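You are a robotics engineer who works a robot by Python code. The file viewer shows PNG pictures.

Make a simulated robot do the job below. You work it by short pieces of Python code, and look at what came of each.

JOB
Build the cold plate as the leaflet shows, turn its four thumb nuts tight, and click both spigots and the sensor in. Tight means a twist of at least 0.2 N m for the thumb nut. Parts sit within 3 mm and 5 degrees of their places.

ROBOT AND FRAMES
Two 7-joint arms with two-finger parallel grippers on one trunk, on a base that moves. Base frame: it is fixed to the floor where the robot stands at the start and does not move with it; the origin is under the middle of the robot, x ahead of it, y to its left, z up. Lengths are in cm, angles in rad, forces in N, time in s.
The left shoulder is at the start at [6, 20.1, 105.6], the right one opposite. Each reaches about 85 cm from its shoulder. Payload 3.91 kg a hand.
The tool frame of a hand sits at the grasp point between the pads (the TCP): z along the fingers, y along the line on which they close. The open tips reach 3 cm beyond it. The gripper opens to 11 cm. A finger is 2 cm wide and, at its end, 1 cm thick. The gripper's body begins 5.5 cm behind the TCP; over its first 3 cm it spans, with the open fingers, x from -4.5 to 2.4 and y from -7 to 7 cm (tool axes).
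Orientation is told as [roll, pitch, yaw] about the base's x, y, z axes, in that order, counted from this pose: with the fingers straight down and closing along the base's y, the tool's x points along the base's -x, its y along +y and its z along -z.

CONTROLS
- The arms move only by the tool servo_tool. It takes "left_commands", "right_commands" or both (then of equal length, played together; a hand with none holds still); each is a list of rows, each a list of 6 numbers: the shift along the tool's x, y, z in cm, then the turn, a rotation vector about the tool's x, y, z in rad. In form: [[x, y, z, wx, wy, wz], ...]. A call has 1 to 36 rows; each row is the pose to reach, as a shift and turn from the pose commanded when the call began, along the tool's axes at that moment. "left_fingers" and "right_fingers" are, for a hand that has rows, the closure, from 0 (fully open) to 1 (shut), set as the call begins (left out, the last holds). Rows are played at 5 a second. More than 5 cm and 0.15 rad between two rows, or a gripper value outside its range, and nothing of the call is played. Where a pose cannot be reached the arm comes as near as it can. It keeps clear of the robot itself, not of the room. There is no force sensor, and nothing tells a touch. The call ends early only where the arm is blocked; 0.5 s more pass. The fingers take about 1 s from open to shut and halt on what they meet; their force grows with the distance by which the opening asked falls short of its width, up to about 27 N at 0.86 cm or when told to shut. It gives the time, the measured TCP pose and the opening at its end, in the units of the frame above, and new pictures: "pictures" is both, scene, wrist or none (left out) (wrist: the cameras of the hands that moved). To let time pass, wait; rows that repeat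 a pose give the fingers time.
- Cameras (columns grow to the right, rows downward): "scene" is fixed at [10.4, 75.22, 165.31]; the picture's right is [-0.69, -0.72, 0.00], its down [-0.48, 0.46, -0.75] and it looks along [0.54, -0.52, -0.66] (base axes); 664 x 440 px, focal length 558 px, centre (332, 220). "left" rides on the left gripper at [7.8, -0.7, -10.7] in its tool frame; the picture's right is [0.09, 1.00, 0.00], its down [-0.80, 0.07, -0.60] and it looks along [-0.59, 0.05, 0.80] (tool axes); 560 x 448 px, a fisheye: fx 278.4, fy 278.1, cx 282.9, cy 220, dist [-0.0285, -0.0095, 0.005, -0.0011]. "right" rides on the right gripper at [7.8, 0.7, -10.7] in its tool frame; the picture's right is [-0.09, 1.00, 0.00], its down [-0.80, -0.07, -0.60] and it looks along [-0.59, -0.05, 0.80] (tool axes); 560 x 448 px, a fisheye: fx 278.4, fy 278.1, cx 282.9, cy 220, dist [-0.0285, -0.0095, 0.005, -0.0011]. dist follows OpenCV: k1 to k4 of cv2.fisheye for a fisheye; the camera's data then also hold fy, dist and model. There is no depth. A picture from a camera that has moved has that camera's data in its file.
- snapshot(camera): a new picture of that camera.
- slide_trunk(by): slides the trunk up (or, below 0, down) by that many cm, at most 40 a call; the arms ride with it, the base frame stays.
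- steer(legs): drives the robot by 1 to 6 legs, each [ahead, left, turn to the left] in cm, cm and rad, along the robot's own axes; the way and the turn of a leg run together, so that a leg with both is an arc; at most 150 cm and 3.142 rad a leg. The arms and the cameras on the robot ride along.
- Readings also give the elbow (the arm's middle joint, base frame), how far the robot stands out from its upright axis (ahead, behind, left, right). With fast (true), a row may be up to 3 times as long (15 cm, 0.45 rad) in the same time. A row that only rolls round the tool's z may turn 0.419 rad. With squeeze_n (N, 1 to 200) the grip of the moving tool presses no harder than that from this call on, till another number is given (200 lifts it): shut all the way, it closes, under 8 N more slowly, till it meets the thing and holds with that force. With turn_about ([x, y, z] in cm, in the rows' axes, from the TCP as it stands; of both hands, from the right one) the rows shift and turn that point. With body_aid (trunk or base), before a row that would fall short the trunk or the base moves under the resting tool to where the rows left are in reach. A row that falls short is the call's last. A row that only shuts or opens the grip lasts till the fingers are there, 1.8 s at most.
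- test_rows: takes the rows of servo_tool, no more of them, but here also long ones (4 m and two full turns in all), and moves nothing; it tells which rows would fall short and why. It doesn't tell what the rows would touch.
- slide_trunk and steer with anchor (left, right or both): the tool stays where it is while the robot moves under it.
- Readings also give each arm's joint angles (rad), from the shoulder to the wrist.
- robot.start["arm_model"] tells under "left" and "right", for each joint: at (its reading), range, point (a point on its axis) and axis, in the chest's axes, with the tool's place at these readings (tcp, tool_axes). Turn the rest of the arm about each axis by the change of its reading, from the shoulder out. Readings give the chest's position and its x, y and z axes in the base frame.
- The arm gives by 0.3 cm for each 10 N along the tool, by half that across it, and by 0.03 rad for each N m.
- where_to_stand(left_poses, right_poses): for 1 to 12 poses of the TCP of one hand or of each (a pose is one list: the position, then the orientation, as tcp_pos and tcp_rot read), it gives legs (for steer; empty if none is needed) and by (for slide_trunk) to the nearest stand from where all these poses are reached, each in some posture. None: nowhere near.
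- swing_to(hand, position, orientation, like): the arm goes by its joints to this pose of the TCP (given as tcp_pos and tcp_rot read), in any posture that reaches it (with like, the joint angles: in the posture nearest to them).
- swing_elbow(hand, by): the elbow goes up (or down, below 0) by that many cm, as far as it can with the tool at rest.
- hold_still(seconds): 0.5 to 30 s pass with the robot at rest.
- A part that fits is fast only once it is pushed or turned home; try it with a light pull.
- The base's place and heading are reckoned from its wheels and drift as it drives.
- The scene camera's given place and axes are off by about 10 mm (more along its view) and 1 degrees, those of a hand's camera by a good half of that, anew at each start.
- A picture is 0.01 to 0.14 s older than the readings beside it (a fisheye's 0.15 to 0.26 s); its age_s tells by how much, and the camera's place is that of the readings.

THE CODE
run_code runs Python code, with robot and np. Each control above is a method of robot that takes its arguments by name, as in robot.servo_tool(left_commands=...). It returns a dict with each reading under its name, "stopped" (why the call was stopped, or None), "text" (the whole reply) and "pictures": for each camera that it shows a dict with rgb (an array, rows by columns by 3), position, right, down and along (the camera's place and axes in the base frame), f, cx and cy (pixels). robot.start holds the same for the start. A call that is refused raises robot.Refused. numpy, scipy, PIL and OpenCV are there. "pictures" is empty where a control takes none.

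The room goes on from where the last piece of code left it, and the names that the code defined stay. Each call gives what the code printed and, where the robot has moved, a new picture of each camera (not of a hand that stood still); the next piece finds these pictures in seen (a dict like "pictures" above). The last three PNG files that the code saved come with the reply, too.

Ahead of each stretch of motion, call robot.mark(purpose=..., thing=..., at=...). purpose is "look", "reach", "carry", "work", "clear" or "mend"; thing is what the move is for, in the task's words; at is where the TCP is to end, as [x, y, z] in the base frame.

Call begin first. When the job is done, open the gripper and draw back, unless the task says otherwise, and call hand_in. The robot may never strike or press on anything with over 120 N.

Request:
begin()

```text
The code runs in /workdir/runs/start0.
clock: 0.0
left_tcp_pos: [39.23, 21.05, 115.2]
left_tcp_rot: [0.002, 0.001, 0.0]
left_finger_gap: 10.98
left_joint angles: [-0.274, 0.108, 0.005, 1.623, -0.337, 1.515, 0.316]
left_elbow: [9.37, 30.66, 137.53]
right_tcp_pos: [41.38, -16.57, 115.04]
right_tcp_rot: [0.001, 0.002, 0.0]
right_finger_gap: 11.01
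right_joint angles: [-0.206, 0.215, 0.197, 1.553, -0.363, 1.522, 0.449]
right_elbow: [13.06, -30.2, 136.8]
trunk travel left (down, up): [-50.0, 9.0]
robot x, y, heading: [-0.03, 0.21, 0.003]
stands out: [46.3, 28.7, 37.8, 37.5]
chest position: [0.09, 0.05, 105.53]
chest axes: [[1.0, 0.0, -0.0014], [0.0, 1.0, -0.0001], [0.0014, 0.0001, 1.0]]
at 0 s; pictures: scene, right, left
```

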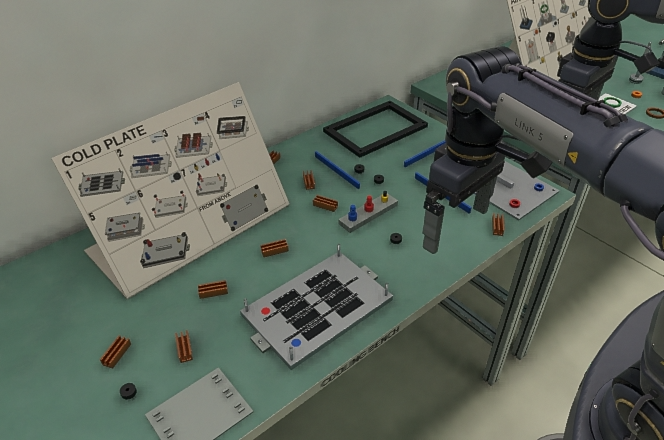

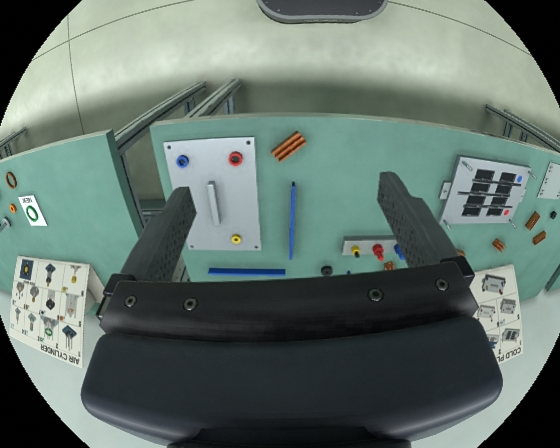

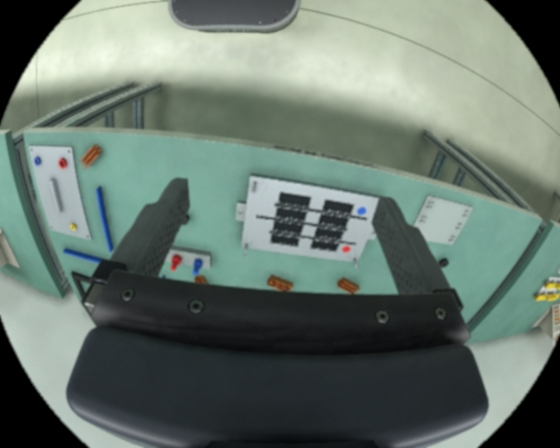

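```python
import numpy as np, cv2
from PIL import Image
print(robot.start.keys())
P=robot.start['pictures']
for k,v in P.items():
    print(k,{a:(b if a!='rgb' else b.shape) for a,b in v.items()})
print(robot.start['arm_model'])
def crop(img,x0,y0,x1,y1,s,name):
    im=Image.fromarray(img[y0:y1,x0:x1]).resize(((x1-x0)*s,(y1-y0)*s),Image.LANCZOS); im.save(name)
crop(P['scene']['rgb'],40,70,300,310,5,'a.png')
crop(P['scene']['rgb'],260,80,590,280,4,'b.png')
crop(P['scene']['rgb'],80,220,420,440,4,'c.png')
```

```text
dict_keys(['stopped', 'text', 'clock', 'left_tcp_pos', 'left_tcp_rot', 'left_finger_gap', 'left_joint angles', 'left_elbow', 'right_tcp_pos', 'right_tcp_rot', 'right_finger_gap', 'right_joint angles', 'right_elbow', 'trunk travel left (down, up)', 'robot x, y, heading', 'stands out', 'chest position', 'chest axes', 'pictures', 'arm_model'])
scene {'position': array([ 10.4 ,  75.22, 165.31]), 'right': array([-0.6915, -0.7223,  0.    ]), 'down': array([-0.4785,  0.4581, -0.7491]), 'along': array([ 0.5411, -0.518 , -0.6624]), 'f': 558.0, 'cx': 332.0, 'cy': 220.0, 'age_s': 0.038, 'rgb': (440, 664, 3)}
right {'position': array([ 33.65, -15.74, 125.86]), 'right': array([8.810e-02, 9.962e-01, 4.000e-04]), 'down': array([ 0.8017, -0.0711,  0.5935]), 'along': array([ 0.5912, -0.0519, -0.8048]), 'f': 278.4, 'cx': 282.9, 'cy': 220.0, 'fy': 278.1, 'dist': array([-0.0285, -0.0095,  0.005 , -0.0011]), 'model': 'fisheye', 'age_s': 0.155, 'rgb': (448, 560, 3)}
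left {'position': array([ 31.61,  20.27, 125.98]), 'right': array([-8.850e-02,  9.961e-01,  2.000e-04]), 'down': array([0.8014, 0.0711, 0.594 ]), 'along': array([ 0.5916,  0.0528, -0.8045]), 'f': 278.4, 'cx': 282.9, 'cy': 220.0, 'fy': 278.1, 'dist': array([-0.0285, -0.0095,  0.005 , -0.0011]), 'model': 'fisheye', 'age_s': 0.199, 'rgb': (448, 560, 3)}
{'left': {'at': [-0.27437, 0.10769, 0.00489, 1.62281, -0.3372, 1.51425, 0.31608], 'range': [[-2.25147, 2.25147], [-1.46608, 2.05949], [-2.56563, 2.56563], [0.03491, 2.6529], [-2.86234, 2.86234], [-2.00713, 2.00713], [-3.00197, 3.00197]], 'point': [[5.87, 14.61, -15.09], [5.85, 20.13, 0.03], [6.89, 23.31, 9.61], [9.31, 30.73, 31.94], [18.78, 27.63, 31.4], [38.92, 21.04, 30.23], [38.93, 21.05, 23.23]], 'axis': [[-0.0013, 0.3428, 0.9394], [0.2714, 0.9043, -0.3296], [-0.1022, -0.3135, -0.9441], [0.2762, 0.9028, -0.3297], [-0.9491, 0.3103, 0.0548], [0.3108, 0.9505, 0.0007], [-0.0018, -0.0001, 1.0]], 'slides': [False, False, False, False, False, False, False], 'tcp': [38.96, 21.05, 9.73], 'tool_axes': [[-1.0, 0.0, -0.0018], [0.0, 1.0, 0.0001], [0.0018, 0.0001, -1.0]]}, 'right': {'at': [-0.20647, 0.21555, 0.19757, 1.55352, -0.36338, 1.5228, 0.44768], 'range': [[-2.25147, 2.25147], [-1.46608, 2.05949], [-2.56563, 2.56563], [0.03491, 2.6529], [-2.86234, 2.86234], [-2.00713, 2.00713], [-3.00197, 3.00197]], 'point': [[5.87, -14.63, -15.09], [5.85, -20.15, 0.03], [7.96, -23.13, 9.49], [12.88, -30.08, 31.56], [21.88, -25.77, 31.1], [40.99, -16.61, 30.12], [41.0, -16.61, 23.12]], 'axis': [[0.0013, 0.343, -0.9394], [-0.2055, 0.9194, 0.3354], [0.208, -0.2939, 0.933], [-0.3892, 0.8502, 0.3546], [0.9008, 0.4317, -0.0463], [-0.4322, 0.9018, -0.0005], [0.0018, 0.0004, -1.0]], 'slides': [False, False, False, False, False, False, False], 'tcp': [41.03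, -16.61, 9.62], 'tool_axes': [[-1.0, 0.0008, -0.0018], [0.0008, 1.0, 0.0003], [0.0018, 0.0004, -1.0]]}}
at 0 s; pictures: a.png, b.png, c.png
```

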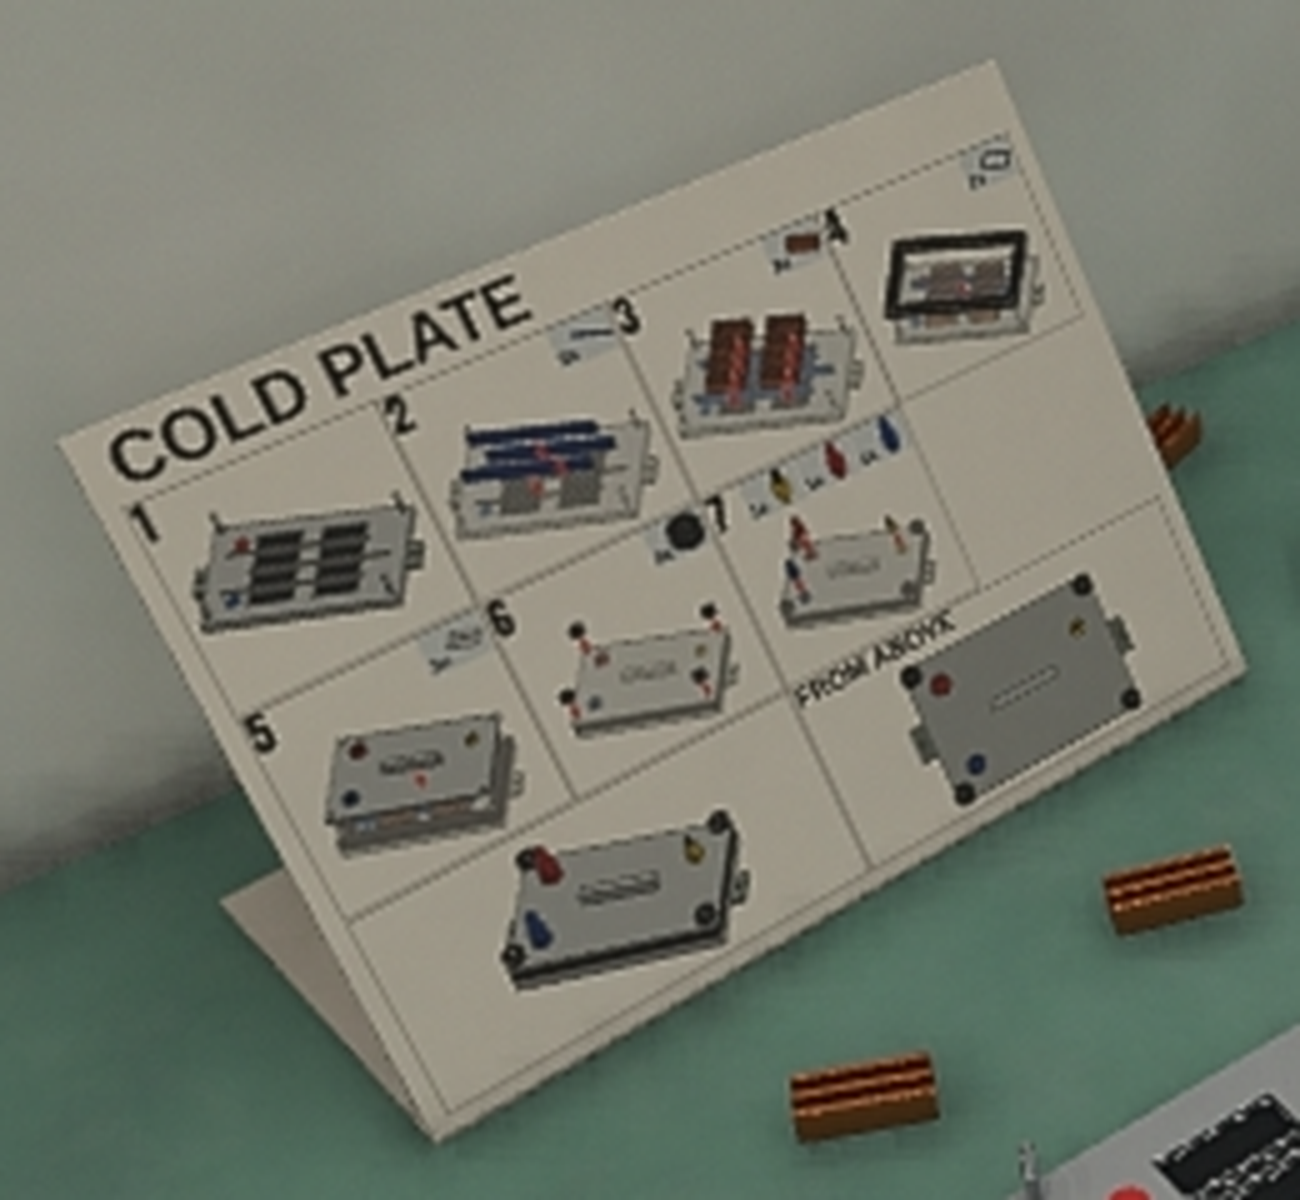

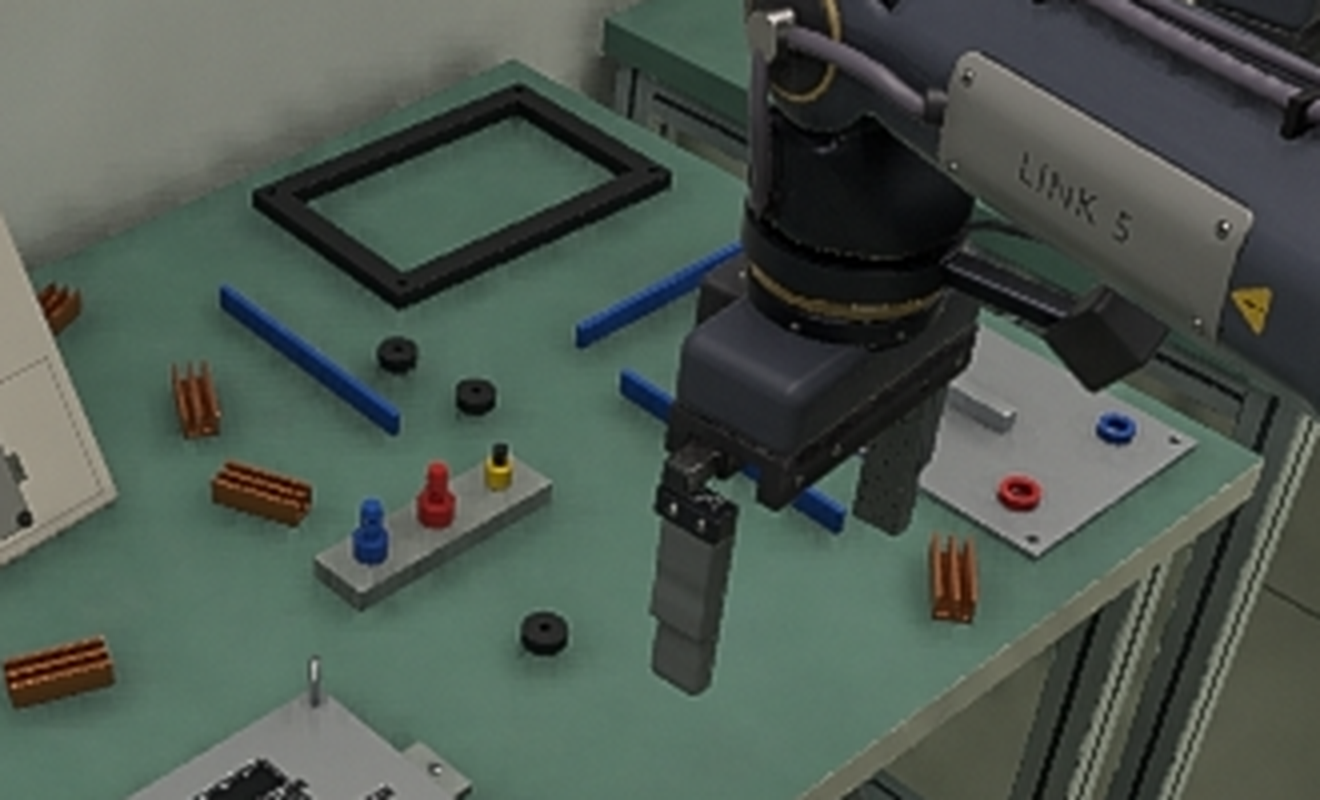

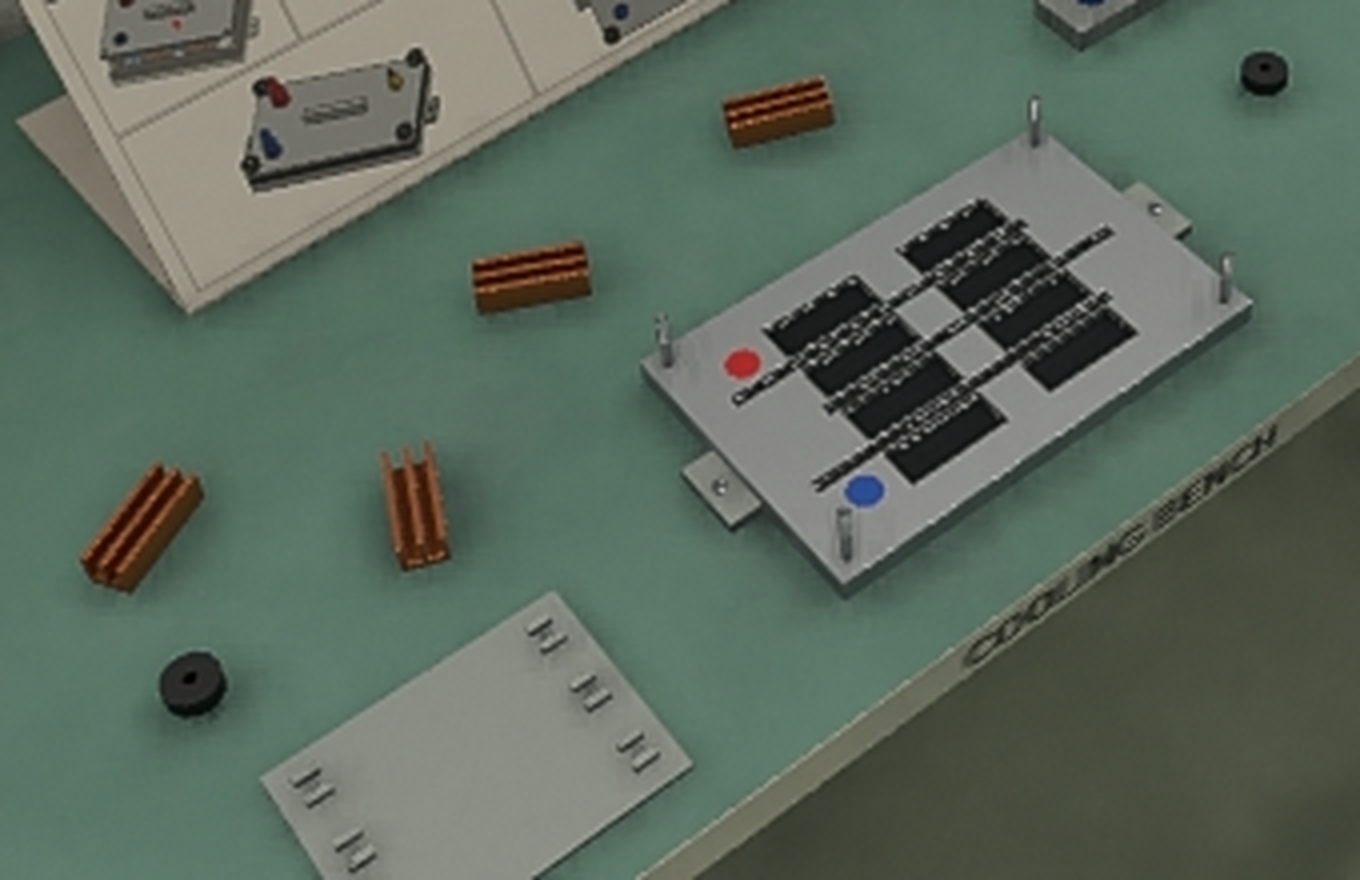

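```python
import time
def proj(c,Pw):
    Pw=np.atleast_2d(np.array(Pw,float))
    d=Pw-c['position']
    x=d@c['right']; y=d@c['down']; z=d@c['along']
    if c.get('model')=='fisheye':
        r=np.hypot(x,y); th=np.arctan2(r,z); k=c['dist']
        thd=th*(1+k[0]*th**2+k[1]*th**4+k[2]*th**6+k[3]*th**8)
        s=thd/np.maximum(r,1e-9)
        return np.stack([c['cx']+c['f']*x*s,c['cy']+c['fy']*y*s],1)
    return np.stack([c['cx']+c['f']*x/z,c['cy']+c['f']*y/z],1)
def ray(c,uv):
    u,v=uv
    if c.get('model')=='fisheye':
        a=(u-c['cx'])/c['f']; b=(v-c['cy'])/c['fy']; thd=np.hypot(a,b); k=c['dist']; th=thd
        for _ in range(20):
            th=thd/(1+k[0]*th**2+k[1]*th**4+k[2]*th**6+k[3]*th**8)
        s=np.sin(th)/max(thd,1e-9)
        d=a*s*c['right']+b*s*c['down']+np.cos(th)*c['along']
    else:
        d=(u-c['cx'])/c['f']*c['right']+(v-c['cy'])/c['f']*c['down']+c['along']
    return d/np.linalg.norm(d)
def onz(c,uv,z):
    d=ray(c,uv); t=(z-c['position'][2])/d[2]; return c['position']+t*d
def tri(obs):
    A=np.zeros((3,3)); b=np.zeros(3)
    for c,uv in obs:
        d=ray(c,uv); M=np.eye(3)-np.outer(d,d); A+=M; b+=M@c['position']
    p=np.linalg.solve(A,b)
    return p,[np.round(proj(c,p)[0]-uv,1) for c,uv in obs]
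def zoom(c,x0,y0,x1,y1,s,name,grid=10):
    img=c['rgb'] if isinstance(c,dict) else c
    im=cv2.resize(img[y0:y1,x0:x1],None,fx=s,fy=s,interpolation=cv2.INTER_CUBIC)
    im=np.ascontiguousarray(im)
    if grid:
        for x in range((x0//grid+1)*grid,x1,grid):
            X=int((x-x0+0.5)*s); cv2.line(im,(X,0),(X,8),(255,255,0),1)
            if x%(2*grid)==0: cv2.putText(im,str(x),(X-12,20),0,0.4,(255,255,0),1)
        for y in range((y0//grid+1)*grid,y1,grid):
            Y=int((y-y0+0.5)*s); cv2.line(im,(0,Y),(8,Y),(255,255,0),1)
            if y%(2*grid)==0: cv2.putText(im,str(y),(10,Y+4),0,0.4,(255,255,0),1)
    Image.fromarray(im).save(name)
zoom(P['right'],140,110,360,290,6,'a.png')
zoom(P['right'],330,130,560,350,6,'b.png')
zoom(P['left'],160,150,480,310,4,'c.png')
```

```text
at 0 s; pictures: a.png, b.png, c.png
```

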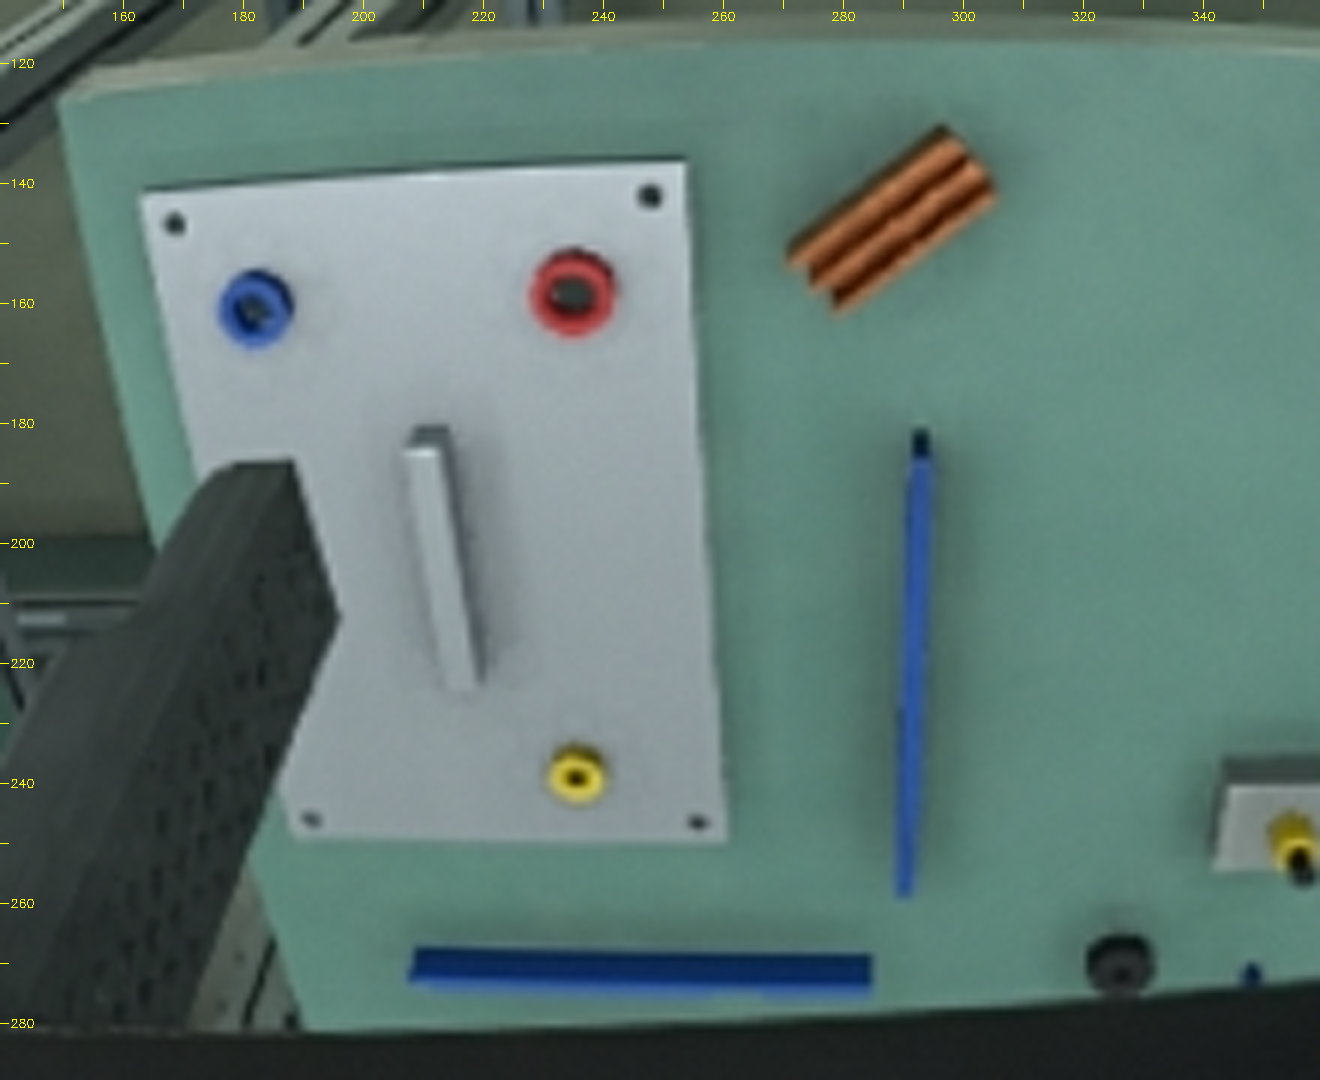

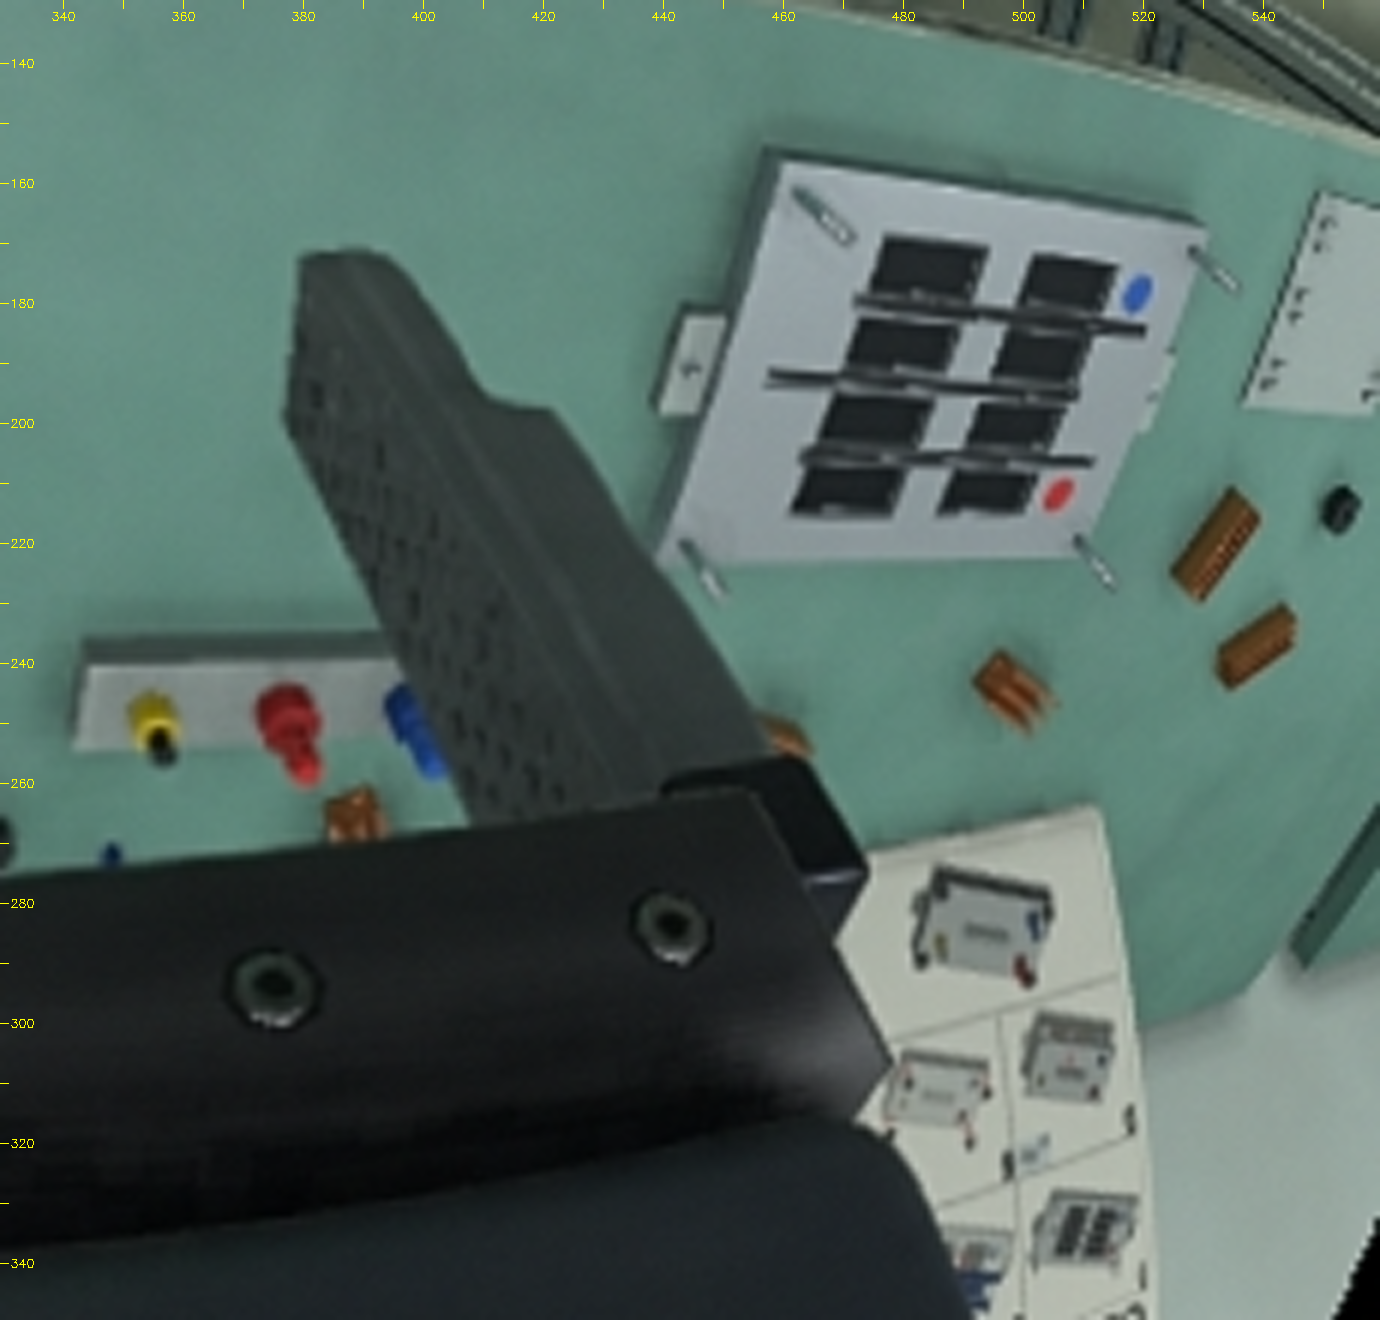

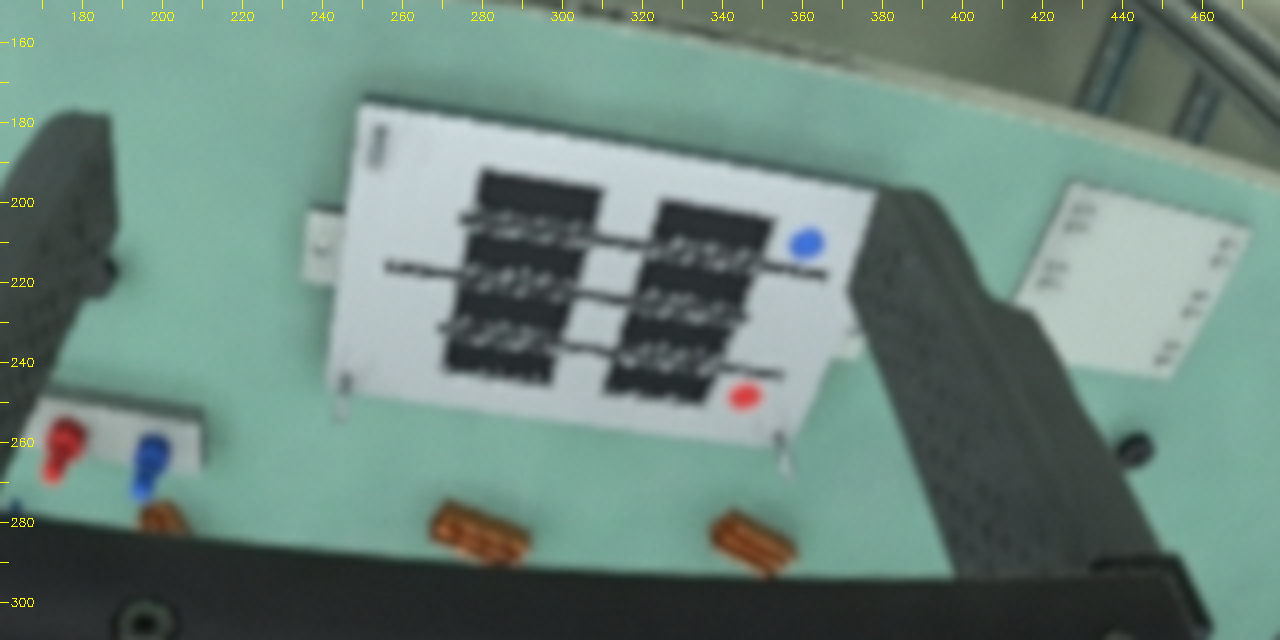

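```python
S,R,L=P['scene'],P['right'],P['left']
def blob(c,uv,r,fn):
    u,v=int(round(uv[0])),int(round(uv[1]))
    im=c['rgb'][v-r:v+r+1,u-r:u+r+1].astype(float)
    w=fn(im); w=np.clip(w-0.35*w.max(),0,None)
    yy,xx=np.mgrid[v-r:v+r+1,u-r:u+r+1]
    return np.array([(w*xx).sum()/w.sum(),(w*yy).sum()/w.sum()])
red=lambda im: im[...,0]-0.5*(im[...,1]+im[...,2])
blue=lambda im: im[...,2]-0.5*(im[...,1]+im[...,0])
rs=blob(S,(265,311),7,red); rr=blob(R,(506,212),6,red); rl=blob(L,(346,249),7,red)
bs=blob(S,(296,342),7,blue); br=blob(R,(519,178),6,blue); bl=blob(L,(361,210),7,blue)
print(rs,rr,rl,bs,br,bl)
print(tri([(S,rs),(R,rr),(L,rl)])); print(tri([(S,bs),(R,br),(L,bl)]))
print(tri([(R,rr),(L,rl)])); print(tri([(R,br),(L,bl)]))
print(tri([(S,rs),(R,rr)])); print(tri([(S,bs),(R,br)]))
# lid ports
a=blob(S,(515,203),8,red); b=blob(R,(235,158),10,red); c=blob(L,(63,162),8,red)
print(a,b,c,tri([(S,a),(R,b),(L,c)]),tri([(R,b),(L,c)]))
a=blob(S,(539,187),8,blue); b=blob(R,(182,161),10,blue); c=blob(L,(37,160),8,blue)
print(a,b,c,tri([(S,a),(R,b),(L,c)]),tri([(R,b),(L,c)]))
```

```text
[265.23020284 310.55371872] [505.92943288 212.00890165] [345.83665042 248.65270376] [295.75505034 342.28452961] [519.13774756 178.53846774] [361.25235293 210.57070857]
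(array([68.35176343, 37.28046004, 82.90504415]), [array([-0.2, -2.7]), array([-0.4,  2.2]), array([ 2.1, -4.6])])
(array([58.66774147, 38.03939456, 82.93760347]), [array([-0.2, -1.8]), array([-0.3,  2.4]), array([ 1.7, -4.3])])
(array([67.76190748, 36.47900056, 83.95416591]), [array([0.5, 3. ]), array([-0.1, -3.6])])
(array([58.33678347, 37.41505391, 83.73871582]), [array([0.5, 2.9]), array([-0. , -3.6])])
(array([67.98054281, 37.53512053, 82.5719156 ]), [array([0.1, 0.2]), array([0. , 0.2])])
(array([58.29676984, 38.22012571, 82.73683093]), [array([0.5, 0.7]), array([0.1, 0.6])])
[514.51528883 202.42421898] [235.08309583 158.91834771] [ 61.98176326 163.33327628] (array([ 52.65127906, -25.66012614,  82.18902943]), [array([ 4.6, -0.3]), array([0.3, 3.5]), array([ 3.1, -0.1])]) (array([ 51.74236953, -25.31750099,  83.44492334]), [array([0.2, 1.5]), array([-0.1, -1.2])])
[538.82269817 186.22742327] [181.74610585 161.5083217 ] [ 36.71654532 160.99294223] (array([ 51.86819535, -35.47460674,  82.09524788]), [array([ 5.3, -0.2]), array([0.8, 3.2]), array([2.8, 0.5])]) (array([ 50.89619345, -34.91338962,  83.36759374]), [array([0.2, 1. ]), array([-0. , -0.8])])
at 0 s; pictures: none, as the robot has not moved
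```

```python
def rect(c,x0,x1,y0,y1,z,s,name=None,grid=5,lines=False):
    # top view: up = +x, left = +y
    xs=np.arange(x1,x0,-1/s); ys=np.arange(y1,y0,-1/s)
    X,Y=np.meshgrid(xs,ys,indexing='ij')
    Pw=np.stack([X.ravel(),Y.ravel(),np.full(X.size,z)],1)
    uv=proj(c,Pw).astype(np.float32)
    im=cv2.remap(c['rgb'],uv[:,0].reshape(X.shape),uv[:,1].reshape(X.shape),cv2.INTER_CUBIC)
    im=np.ascontiguousarray(im)
    if grid:
        for x in np.arange(np.ceil(x0/grid)*grid,x1,grid):
            r=int(round((x1-x)*s)); cv2.line(im,(0,r),(im.shape[1] if lines else 10,r),(255,255,0),1); cv2.putText(im,'%g'%x,(12,r+4),0,0.45,(255,255,0),1)
        for y in np.arange(np.ceil(y0/grid)*grid,y1,grid):
            q=int(round((y1-y)*s)); cv2.line(im,(q,0),(q,im.shape[0] if lines else 10),(255,255,0),1); cv2.putText(im,'%g'%y,(q-10,24),0,0.45,(255,255,0),1)
    if name: Image.fromarray(im).save(name)
    return im
rect(S,40,110,-50,80,81.5,11,'a.png')
rect(R,40,110,-50,80,81.5,11,'b.png')
rect(L,40,110,-50,80,81.5,11,'c.png');
```

```text
at 0 s; pictures: a.png, b.png, c.png
```

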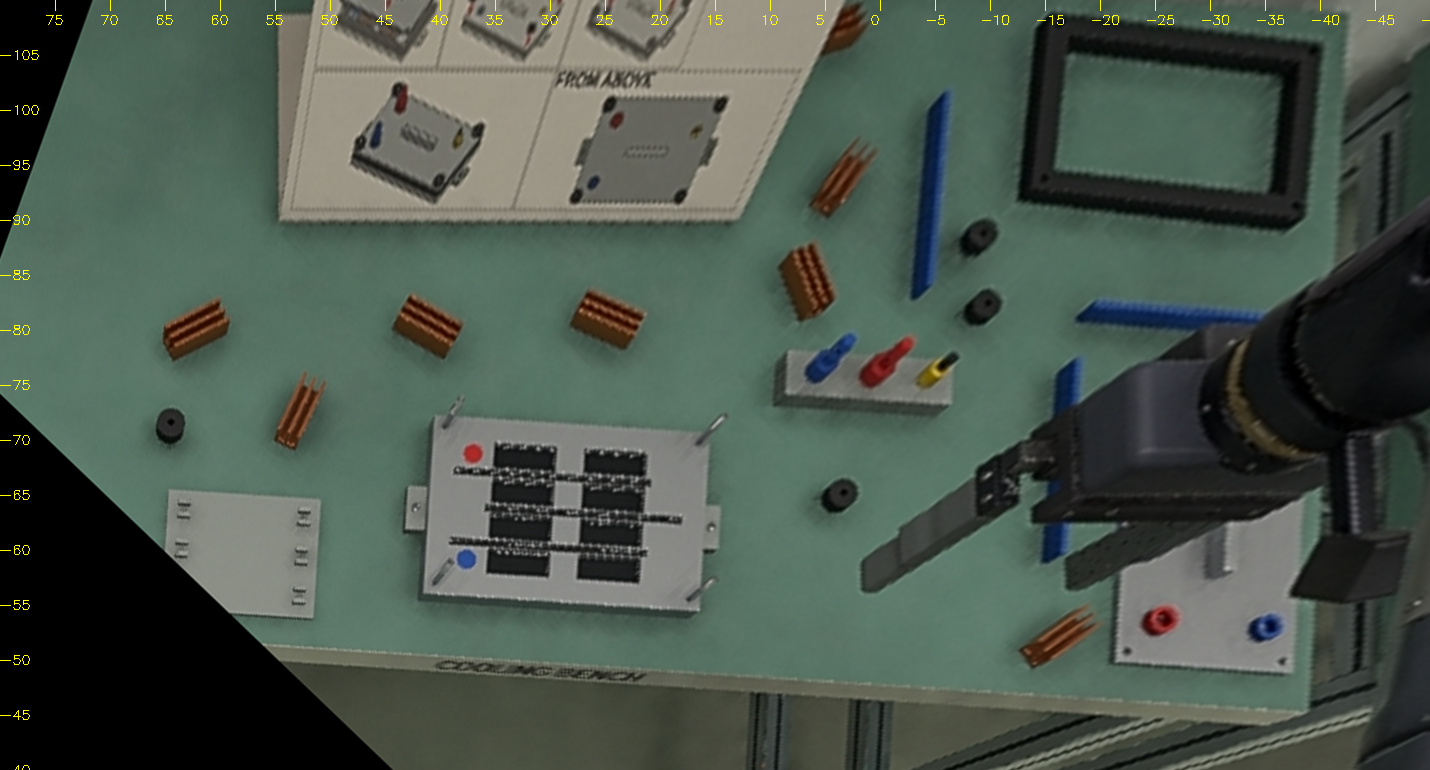

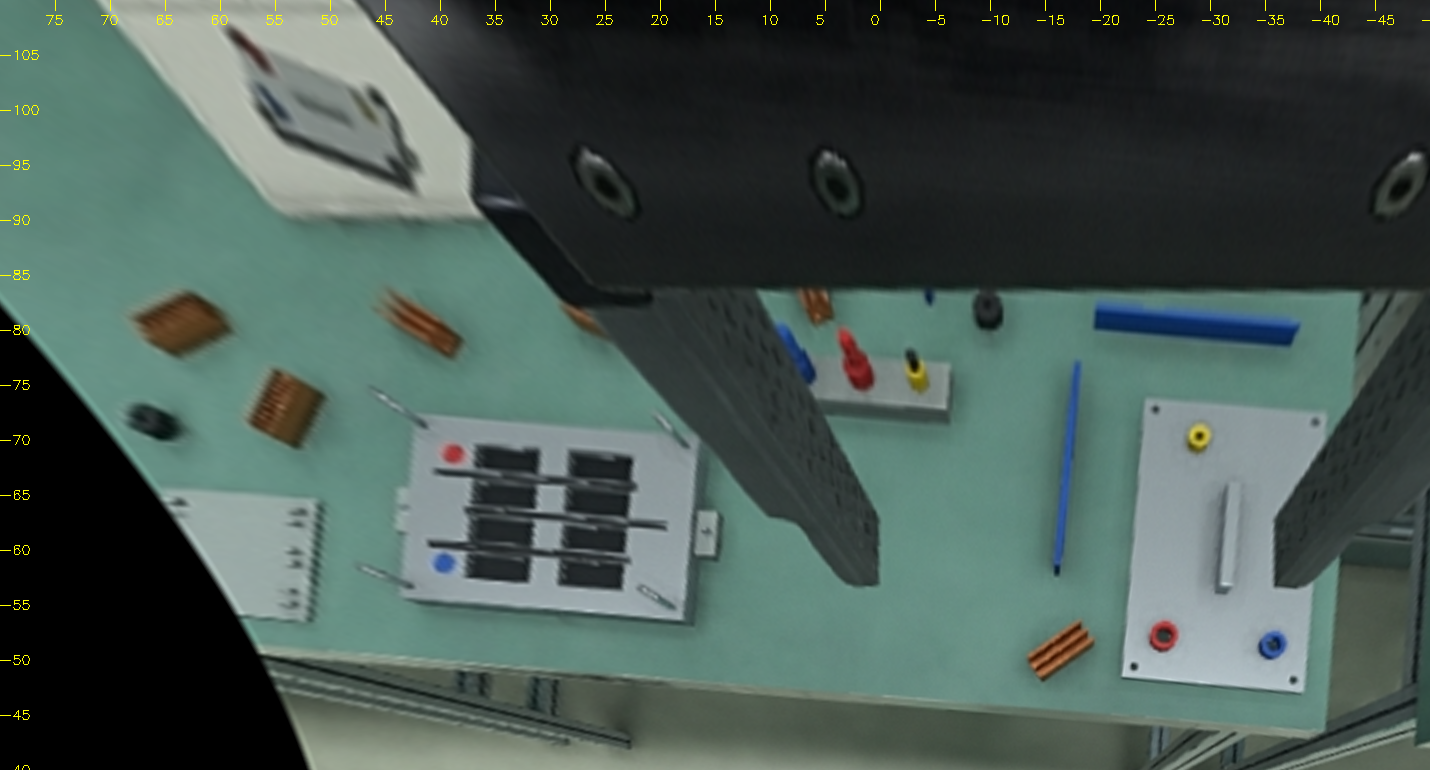

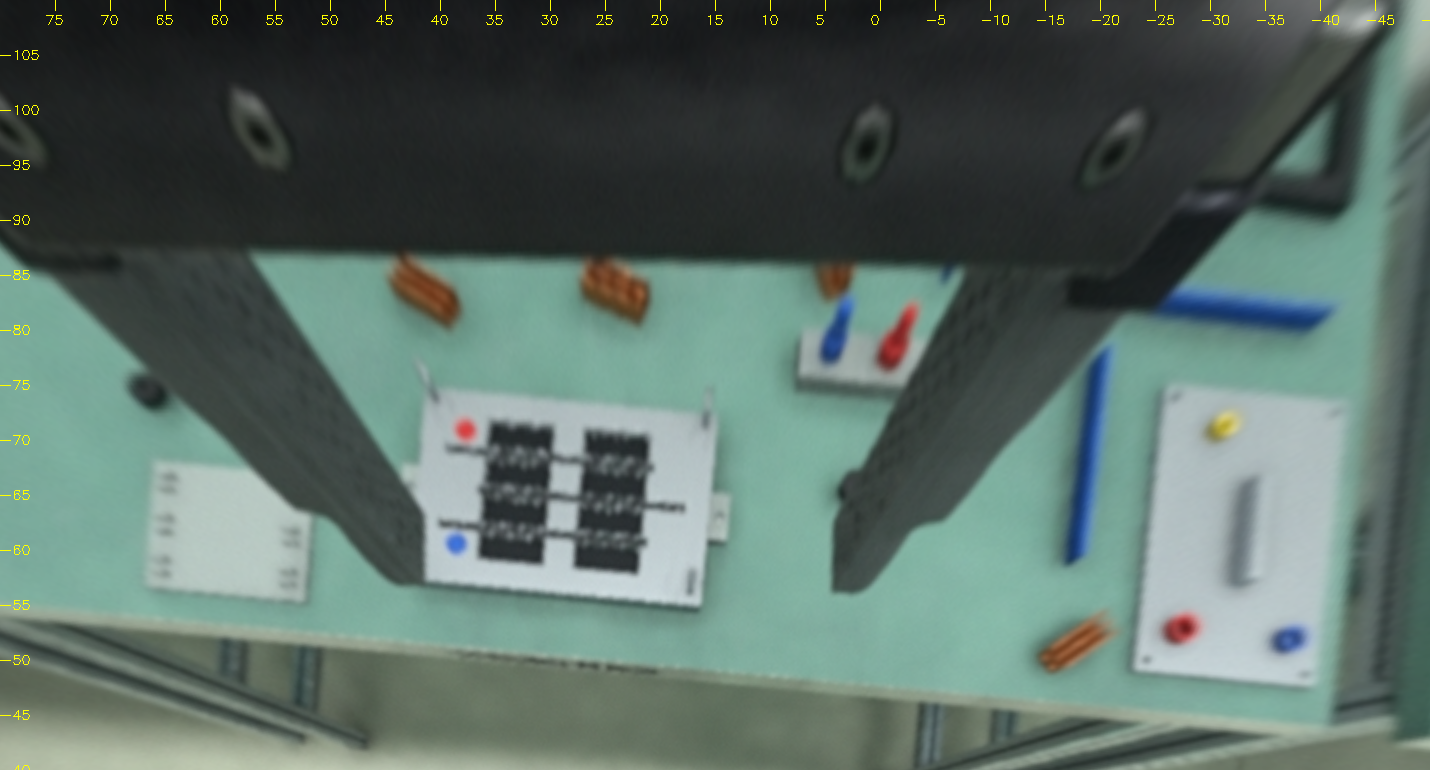

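```python
print(tri([(R,(322,22)),(L,(234,31))]))
for z in (20,30,40):
    print(z,onz(R,(322,22),z),onz(R,(259,5),z),onz(R,(386,5),z),onz(L,(234,31),z))
zoom(S,440,200,664,440,4,'a.png')
zoom(R,100,0,560,170,3,'b.png')
for nm,p,yaw in [('F7',[106.5,4,84.5],0),('gask',[91,-26,84.5],1.57),('B1',[92,-4.5,84.5],0),('F6',[93.5,4,84.5],0),('F1',[80,62,84.5],0),('plate',[63,29,86],0)]:
    for h in ('left','right'):
        try:
            r=robot.where_to_stand(**{h+'_poses':[p+[0,0,yaw]]})
            print(nm,h,r if r is None else {k:v for k,v in r.items() if k!='pictures'})
        except Exception as e: print(nm,h,e)
```

```text
(array([25.21482522,  0.48140501, 10.93251822]), [array([0.5, 2.3]), array([-0.1, -2.3])])
20 [24.95571807 -0.89405023 20.        ] [ 16.34059974 -22.66155265  20.        ] [16.34850447 24.08243907 20.        ] [26.64141756  2.15563988 20.        ]
30 [25.77701809 -2.29646378 30.        ] [ 17.97572162 -22.00771242  30.        ] [17.98287964 20.32063678 30.        ] [27.11024021  3.86486428 30.        ]
40 [26.5983181  -3.69887732 40.        ] [ 19.61084351 -21.35387219  40.        ] [19.6172548  16.55883448 40.        ] [27.57906286  5.57408867 40.        ]
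F7 left {'stopped': None, 'text': 'legs: [[45.0, 7.5, 0.0], [0.0, 0.0, -0.524]]\nby: -20.0', 'legs': [[45.0, 7.5, 0.0], [0.0, 0.0, -0.524]], 'by': -20.0}
F7 right {'stopped': None, 'text': 'legs: [[45.0, 15.0, 0.0], [0.0, 0.0, 0.524]]\nby: -20.0', 'legs': [[45.0, 15.0, 0.0], [0.0, 0.0, 0.524]], 'by': -20.0}
gask left {'stopped': None, 'text': 'legs: [[30.0, -7.5, 0.0], [0.0, 0.0, -1.047]]\nby: -20.0', 'legs': [[30.0, -7.5, 0.0], [0.0, 0.0, -1.047]], 'by': -20.0}
gask right {'stopped': None, 'text': 'legs: [[37.5, 0.0, 0.0]]\nby: -20.0', 'legs': [[37.5, 0.0, 0.0]], 'by': -20.0}
B1 left {'stopped': None, 'text': 'legs: [[30.0, -7.5, 0.0], [0.0, 0.0, -0.524]]\nby: -20.0', 'legs': [[30.0, -7.5, 0.0], [0.0, 0.0, -0.524]], 'by': -20.0}
B1 right {'stopped': None, 'text': 'legs: [[37.5, 15.0, 0.0]]\nby: -20.0', 'legs': [[37.5, 15.0, 0.0]], 'by': -20.0}
F6 left {'stopped': None, 'text': 'legs: [[37.5, 0.0, 0.0], [0.0, 0.0, -0.262]]\nby: -20.0', 'legs': [[37.5, 0.0, 0.0], [0.0, 0.0, -0.262]], 'by': -20.0}
F6 right {'stopped': None, 'text': 'legs: [[45.0, 7.5, 0.0]]\nby: -20.0', 'legs': [[45.0, 7.5, 0.0]], 'by': -20.0}
F1 left {'stopped': None, 'text': 'legs: [[22.5, 22.5, 0.0], [0.0, 0.0, -0.262]]\nby: 0.0', 'legs': [[22.5, 22.5, 0.0], [0.0, 0.0, -0.262]], 'by': 0.0}
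F1 right {'stopped': None, 'text': 'legs: [[37.5, 52.5, 0.0]]\nby: -20.0', 'legs': [[37.5, 52.5, 0.0]], 'by': -20.0}
plate left {'stopped': None, 'text': 'legs: [[7.5, 0.0, 0.0]]\nby: 0.0', 'legs': [[7.5, 0.0, 0.0]], 'by': 0.0}
plate right {'stopped': None, 'text': 'legs: [[15.0, 22.5, 0.0]]\nby: 0.0', 'legs': [[15.0, 22.5, 0.0]], 'by': 0.0}
at 0 s; pictures: scene, a.png, b.png
```

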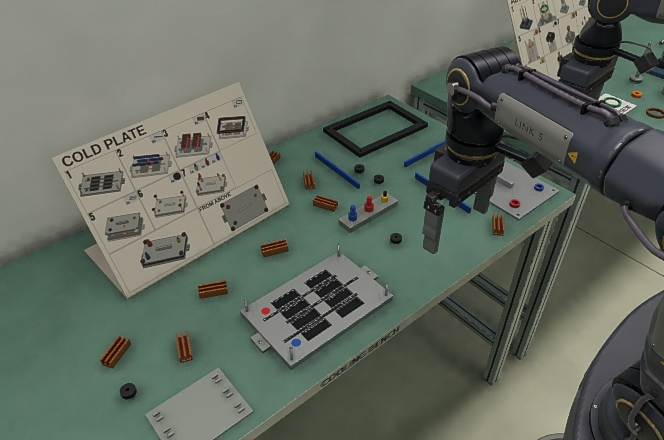

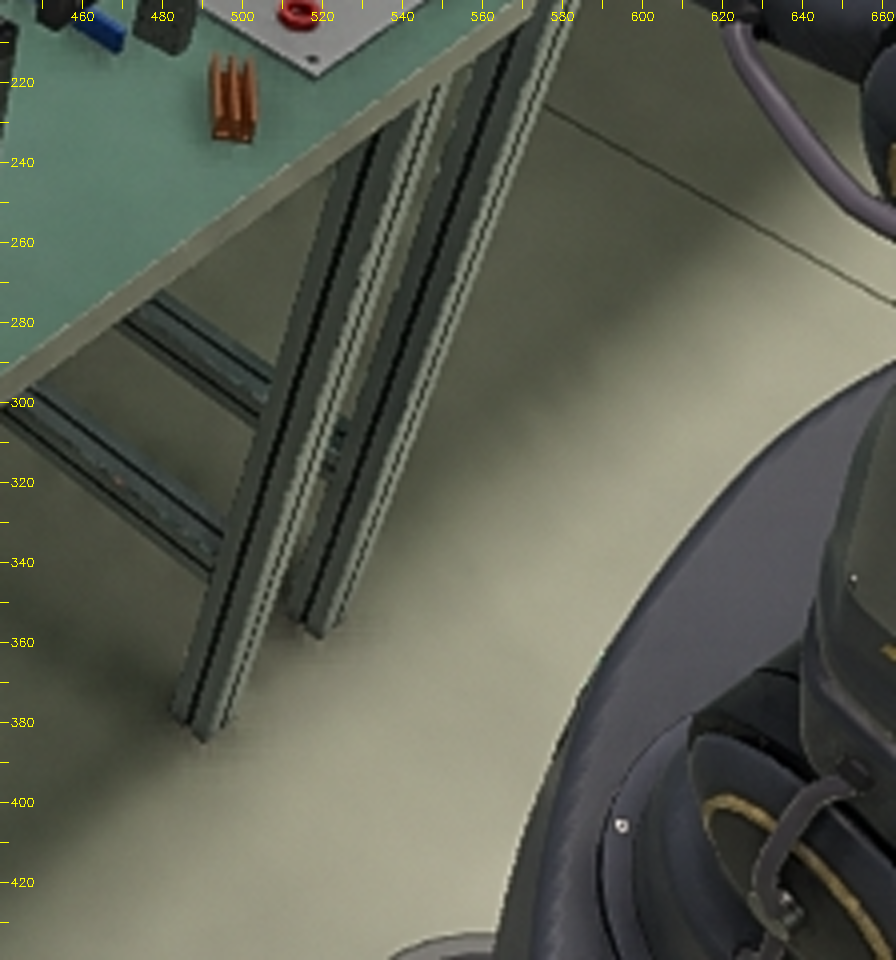

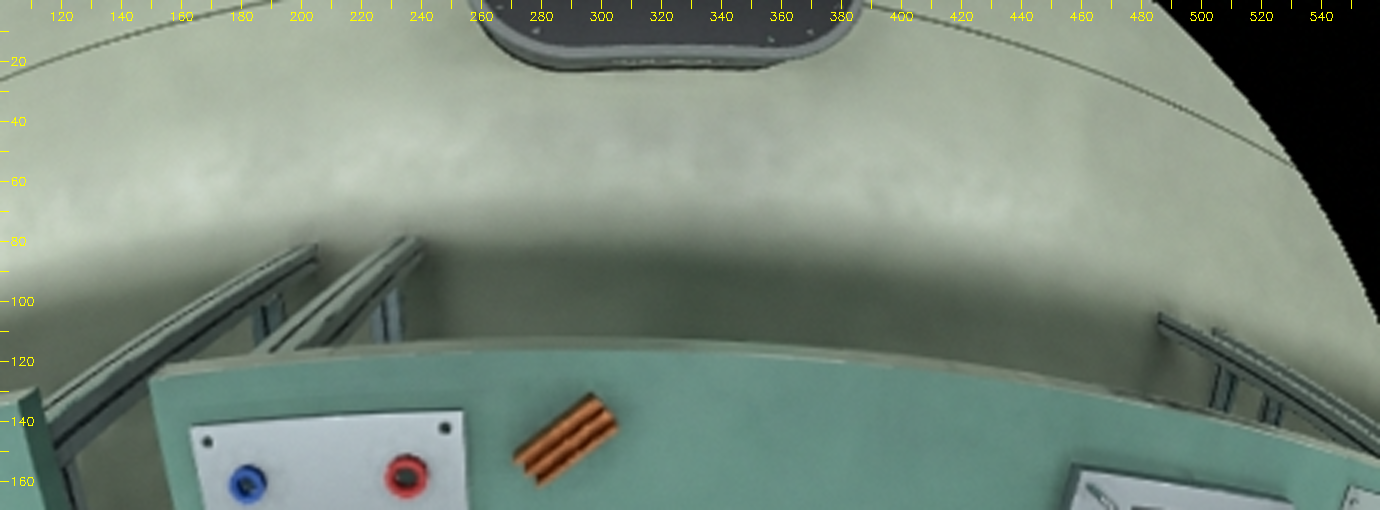

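```python
print(proj(S,[[5.96,14.66,90.4],[5.94,20.18,105.56],[0,0,90],[0,0,80],[25,22,20],[25,-22,20],[15,25,20]]))
pts=[(564,438),(570,410),(583,374),(600,346),(620,321),(640,303),(663,290)]
for z in (60,70,80,85,90):
    print(z,[tuple(np.round(onz(S,p,z)[:2],1)) for p in pts])
print([ (z,np.round(onz(S,(550,434),z),1)) for z in (10,20,30)])
from scipy.spatial.transform import Rotation as Rot
AM=robot.start['arm_model']
def fk(h,q,full=False):
    m=AM[h]; Rm=np.eye(3); t=np.zeros(3); pts=[]; axs=[]
    for i in range(7):
        a=np.array(m['axis'][i]); a=a/np.linalg.norm(a); p=np.array(m['point'][i])
        pts.append(Rm@p+t); axs.append(Rm@a)
        Ri=Rot.from_rotvec(a*(q[i]-m['at'][i])).as_matrix()
        t=Rm@(p-Ri@p)+t; Rm=Rm@Ri
    pos=Rm@np.array(m['tcp'])+t; ax=Rm@np.array(m['tool_axes']).T
    return (pos,ax,np.array(pts),np.array(axs)) if full else (pos,ax)
R0=np.diag([-1.,1,-1])
def rpy2R(r): return Rot.from_euler('xyz',r).as_matrix()@R0
def R2rpy(M): return Rot.from_matrix(M@R0.T).as_euler('xyz')
for h in AM:
    p,a,pts,axs=fk(h,AM[h]['at'],True)
    print(h,np.linalg.norm(pts[3]-pts[1]),np.linalg.norm(pts[5]-pts[3]),np.linalg.norm(p-pts[5]))
zoom(S,500,250,664,440,6,'a.png')
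```

```text
[[664.38560635 436.53913779]
 [695.97616566 404.19091293]
 [744.50983453 400.58384467]
 [714.09702506 433.79395007]
 [452.0751121  548.24539201]
 [549.13569804 427.03490451]
 [480.01567436 594.11975362]]
60 [(np.float64(17.7), np.float64(4.7)), (np.float64(20.0), np.float64(-1.7)), (np.float64(22.3), np.float64(-11.6)), (np.float64(23.2), np.float64(-21.2)), (np.float64(23.3), np.float64(-31.4)), (np.float64(22.4), np.float64(-40.3)), (np.float64(20.3), np.float64(-48.6))]
70 [(np.float64(17.1), np.float64(11.4)), (np.float64(19.0), np.float64(5.6)), (np.float64(21.1), np.float64(-3.3)), (np.float64(22.0), np.float64(-12.1)), (np.float64(22.1), np.float64(-21.3)), (np.float64(21.3), np.float64(-29.3)), (np.float64(19.3), np.float64(-36.8))]
80 [(np.float64(16.4), np.float64(18.1)), (np.float64(18.1), np.float64(12.9)), (np.float64(20.0), np.float64(4.9)), (np.float64(20.8), np.float64(-2.9)), (np.float64(20.8), np.float64(-11.1)), (np.float64(20.1), np.float64(-18.3)), (np.float64(18.4), np.float64(-25.0))]
85 [(np.float64(16.0), np.float64(21.5)), (np.float64(17.7), np.float64(16.6)), (np.float64(19.5), np.float64(9.0)), (np.float64(20.1), np.float64(1.7)), (np.float64(20.2), np.float64(-6.1)), (np.float64(19.6), np.float64(-12.8)), (np.float64(17.9), np.float64(-19.2))]
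90 [(np.float64(15.7), np.float64(24.8)), (np.float64(17.2), np.float64(20.2)), (np.float64(18.9), np.float64(13.1)), (np.float64(19.5), np.float64(6.3)), (np.float64(19.6), np.float64(-1.0)), (np.float64(19.0), np.float64(-7.4)), (np.float64(17.5), np.float64(-13.3))]
[(10, array([ 24.7, -26.9,  10. ])), (20, array([ 23.8, -20.3,  20. ])), (30, array([ 22.9, -13.8,  30. ]))]
left 33.802066504875114 31.20212012027388 20.500041463372703
right 33.79595685877232 31.203951672825028 20.5000390243531
at 0 s; pictures: a.png
```

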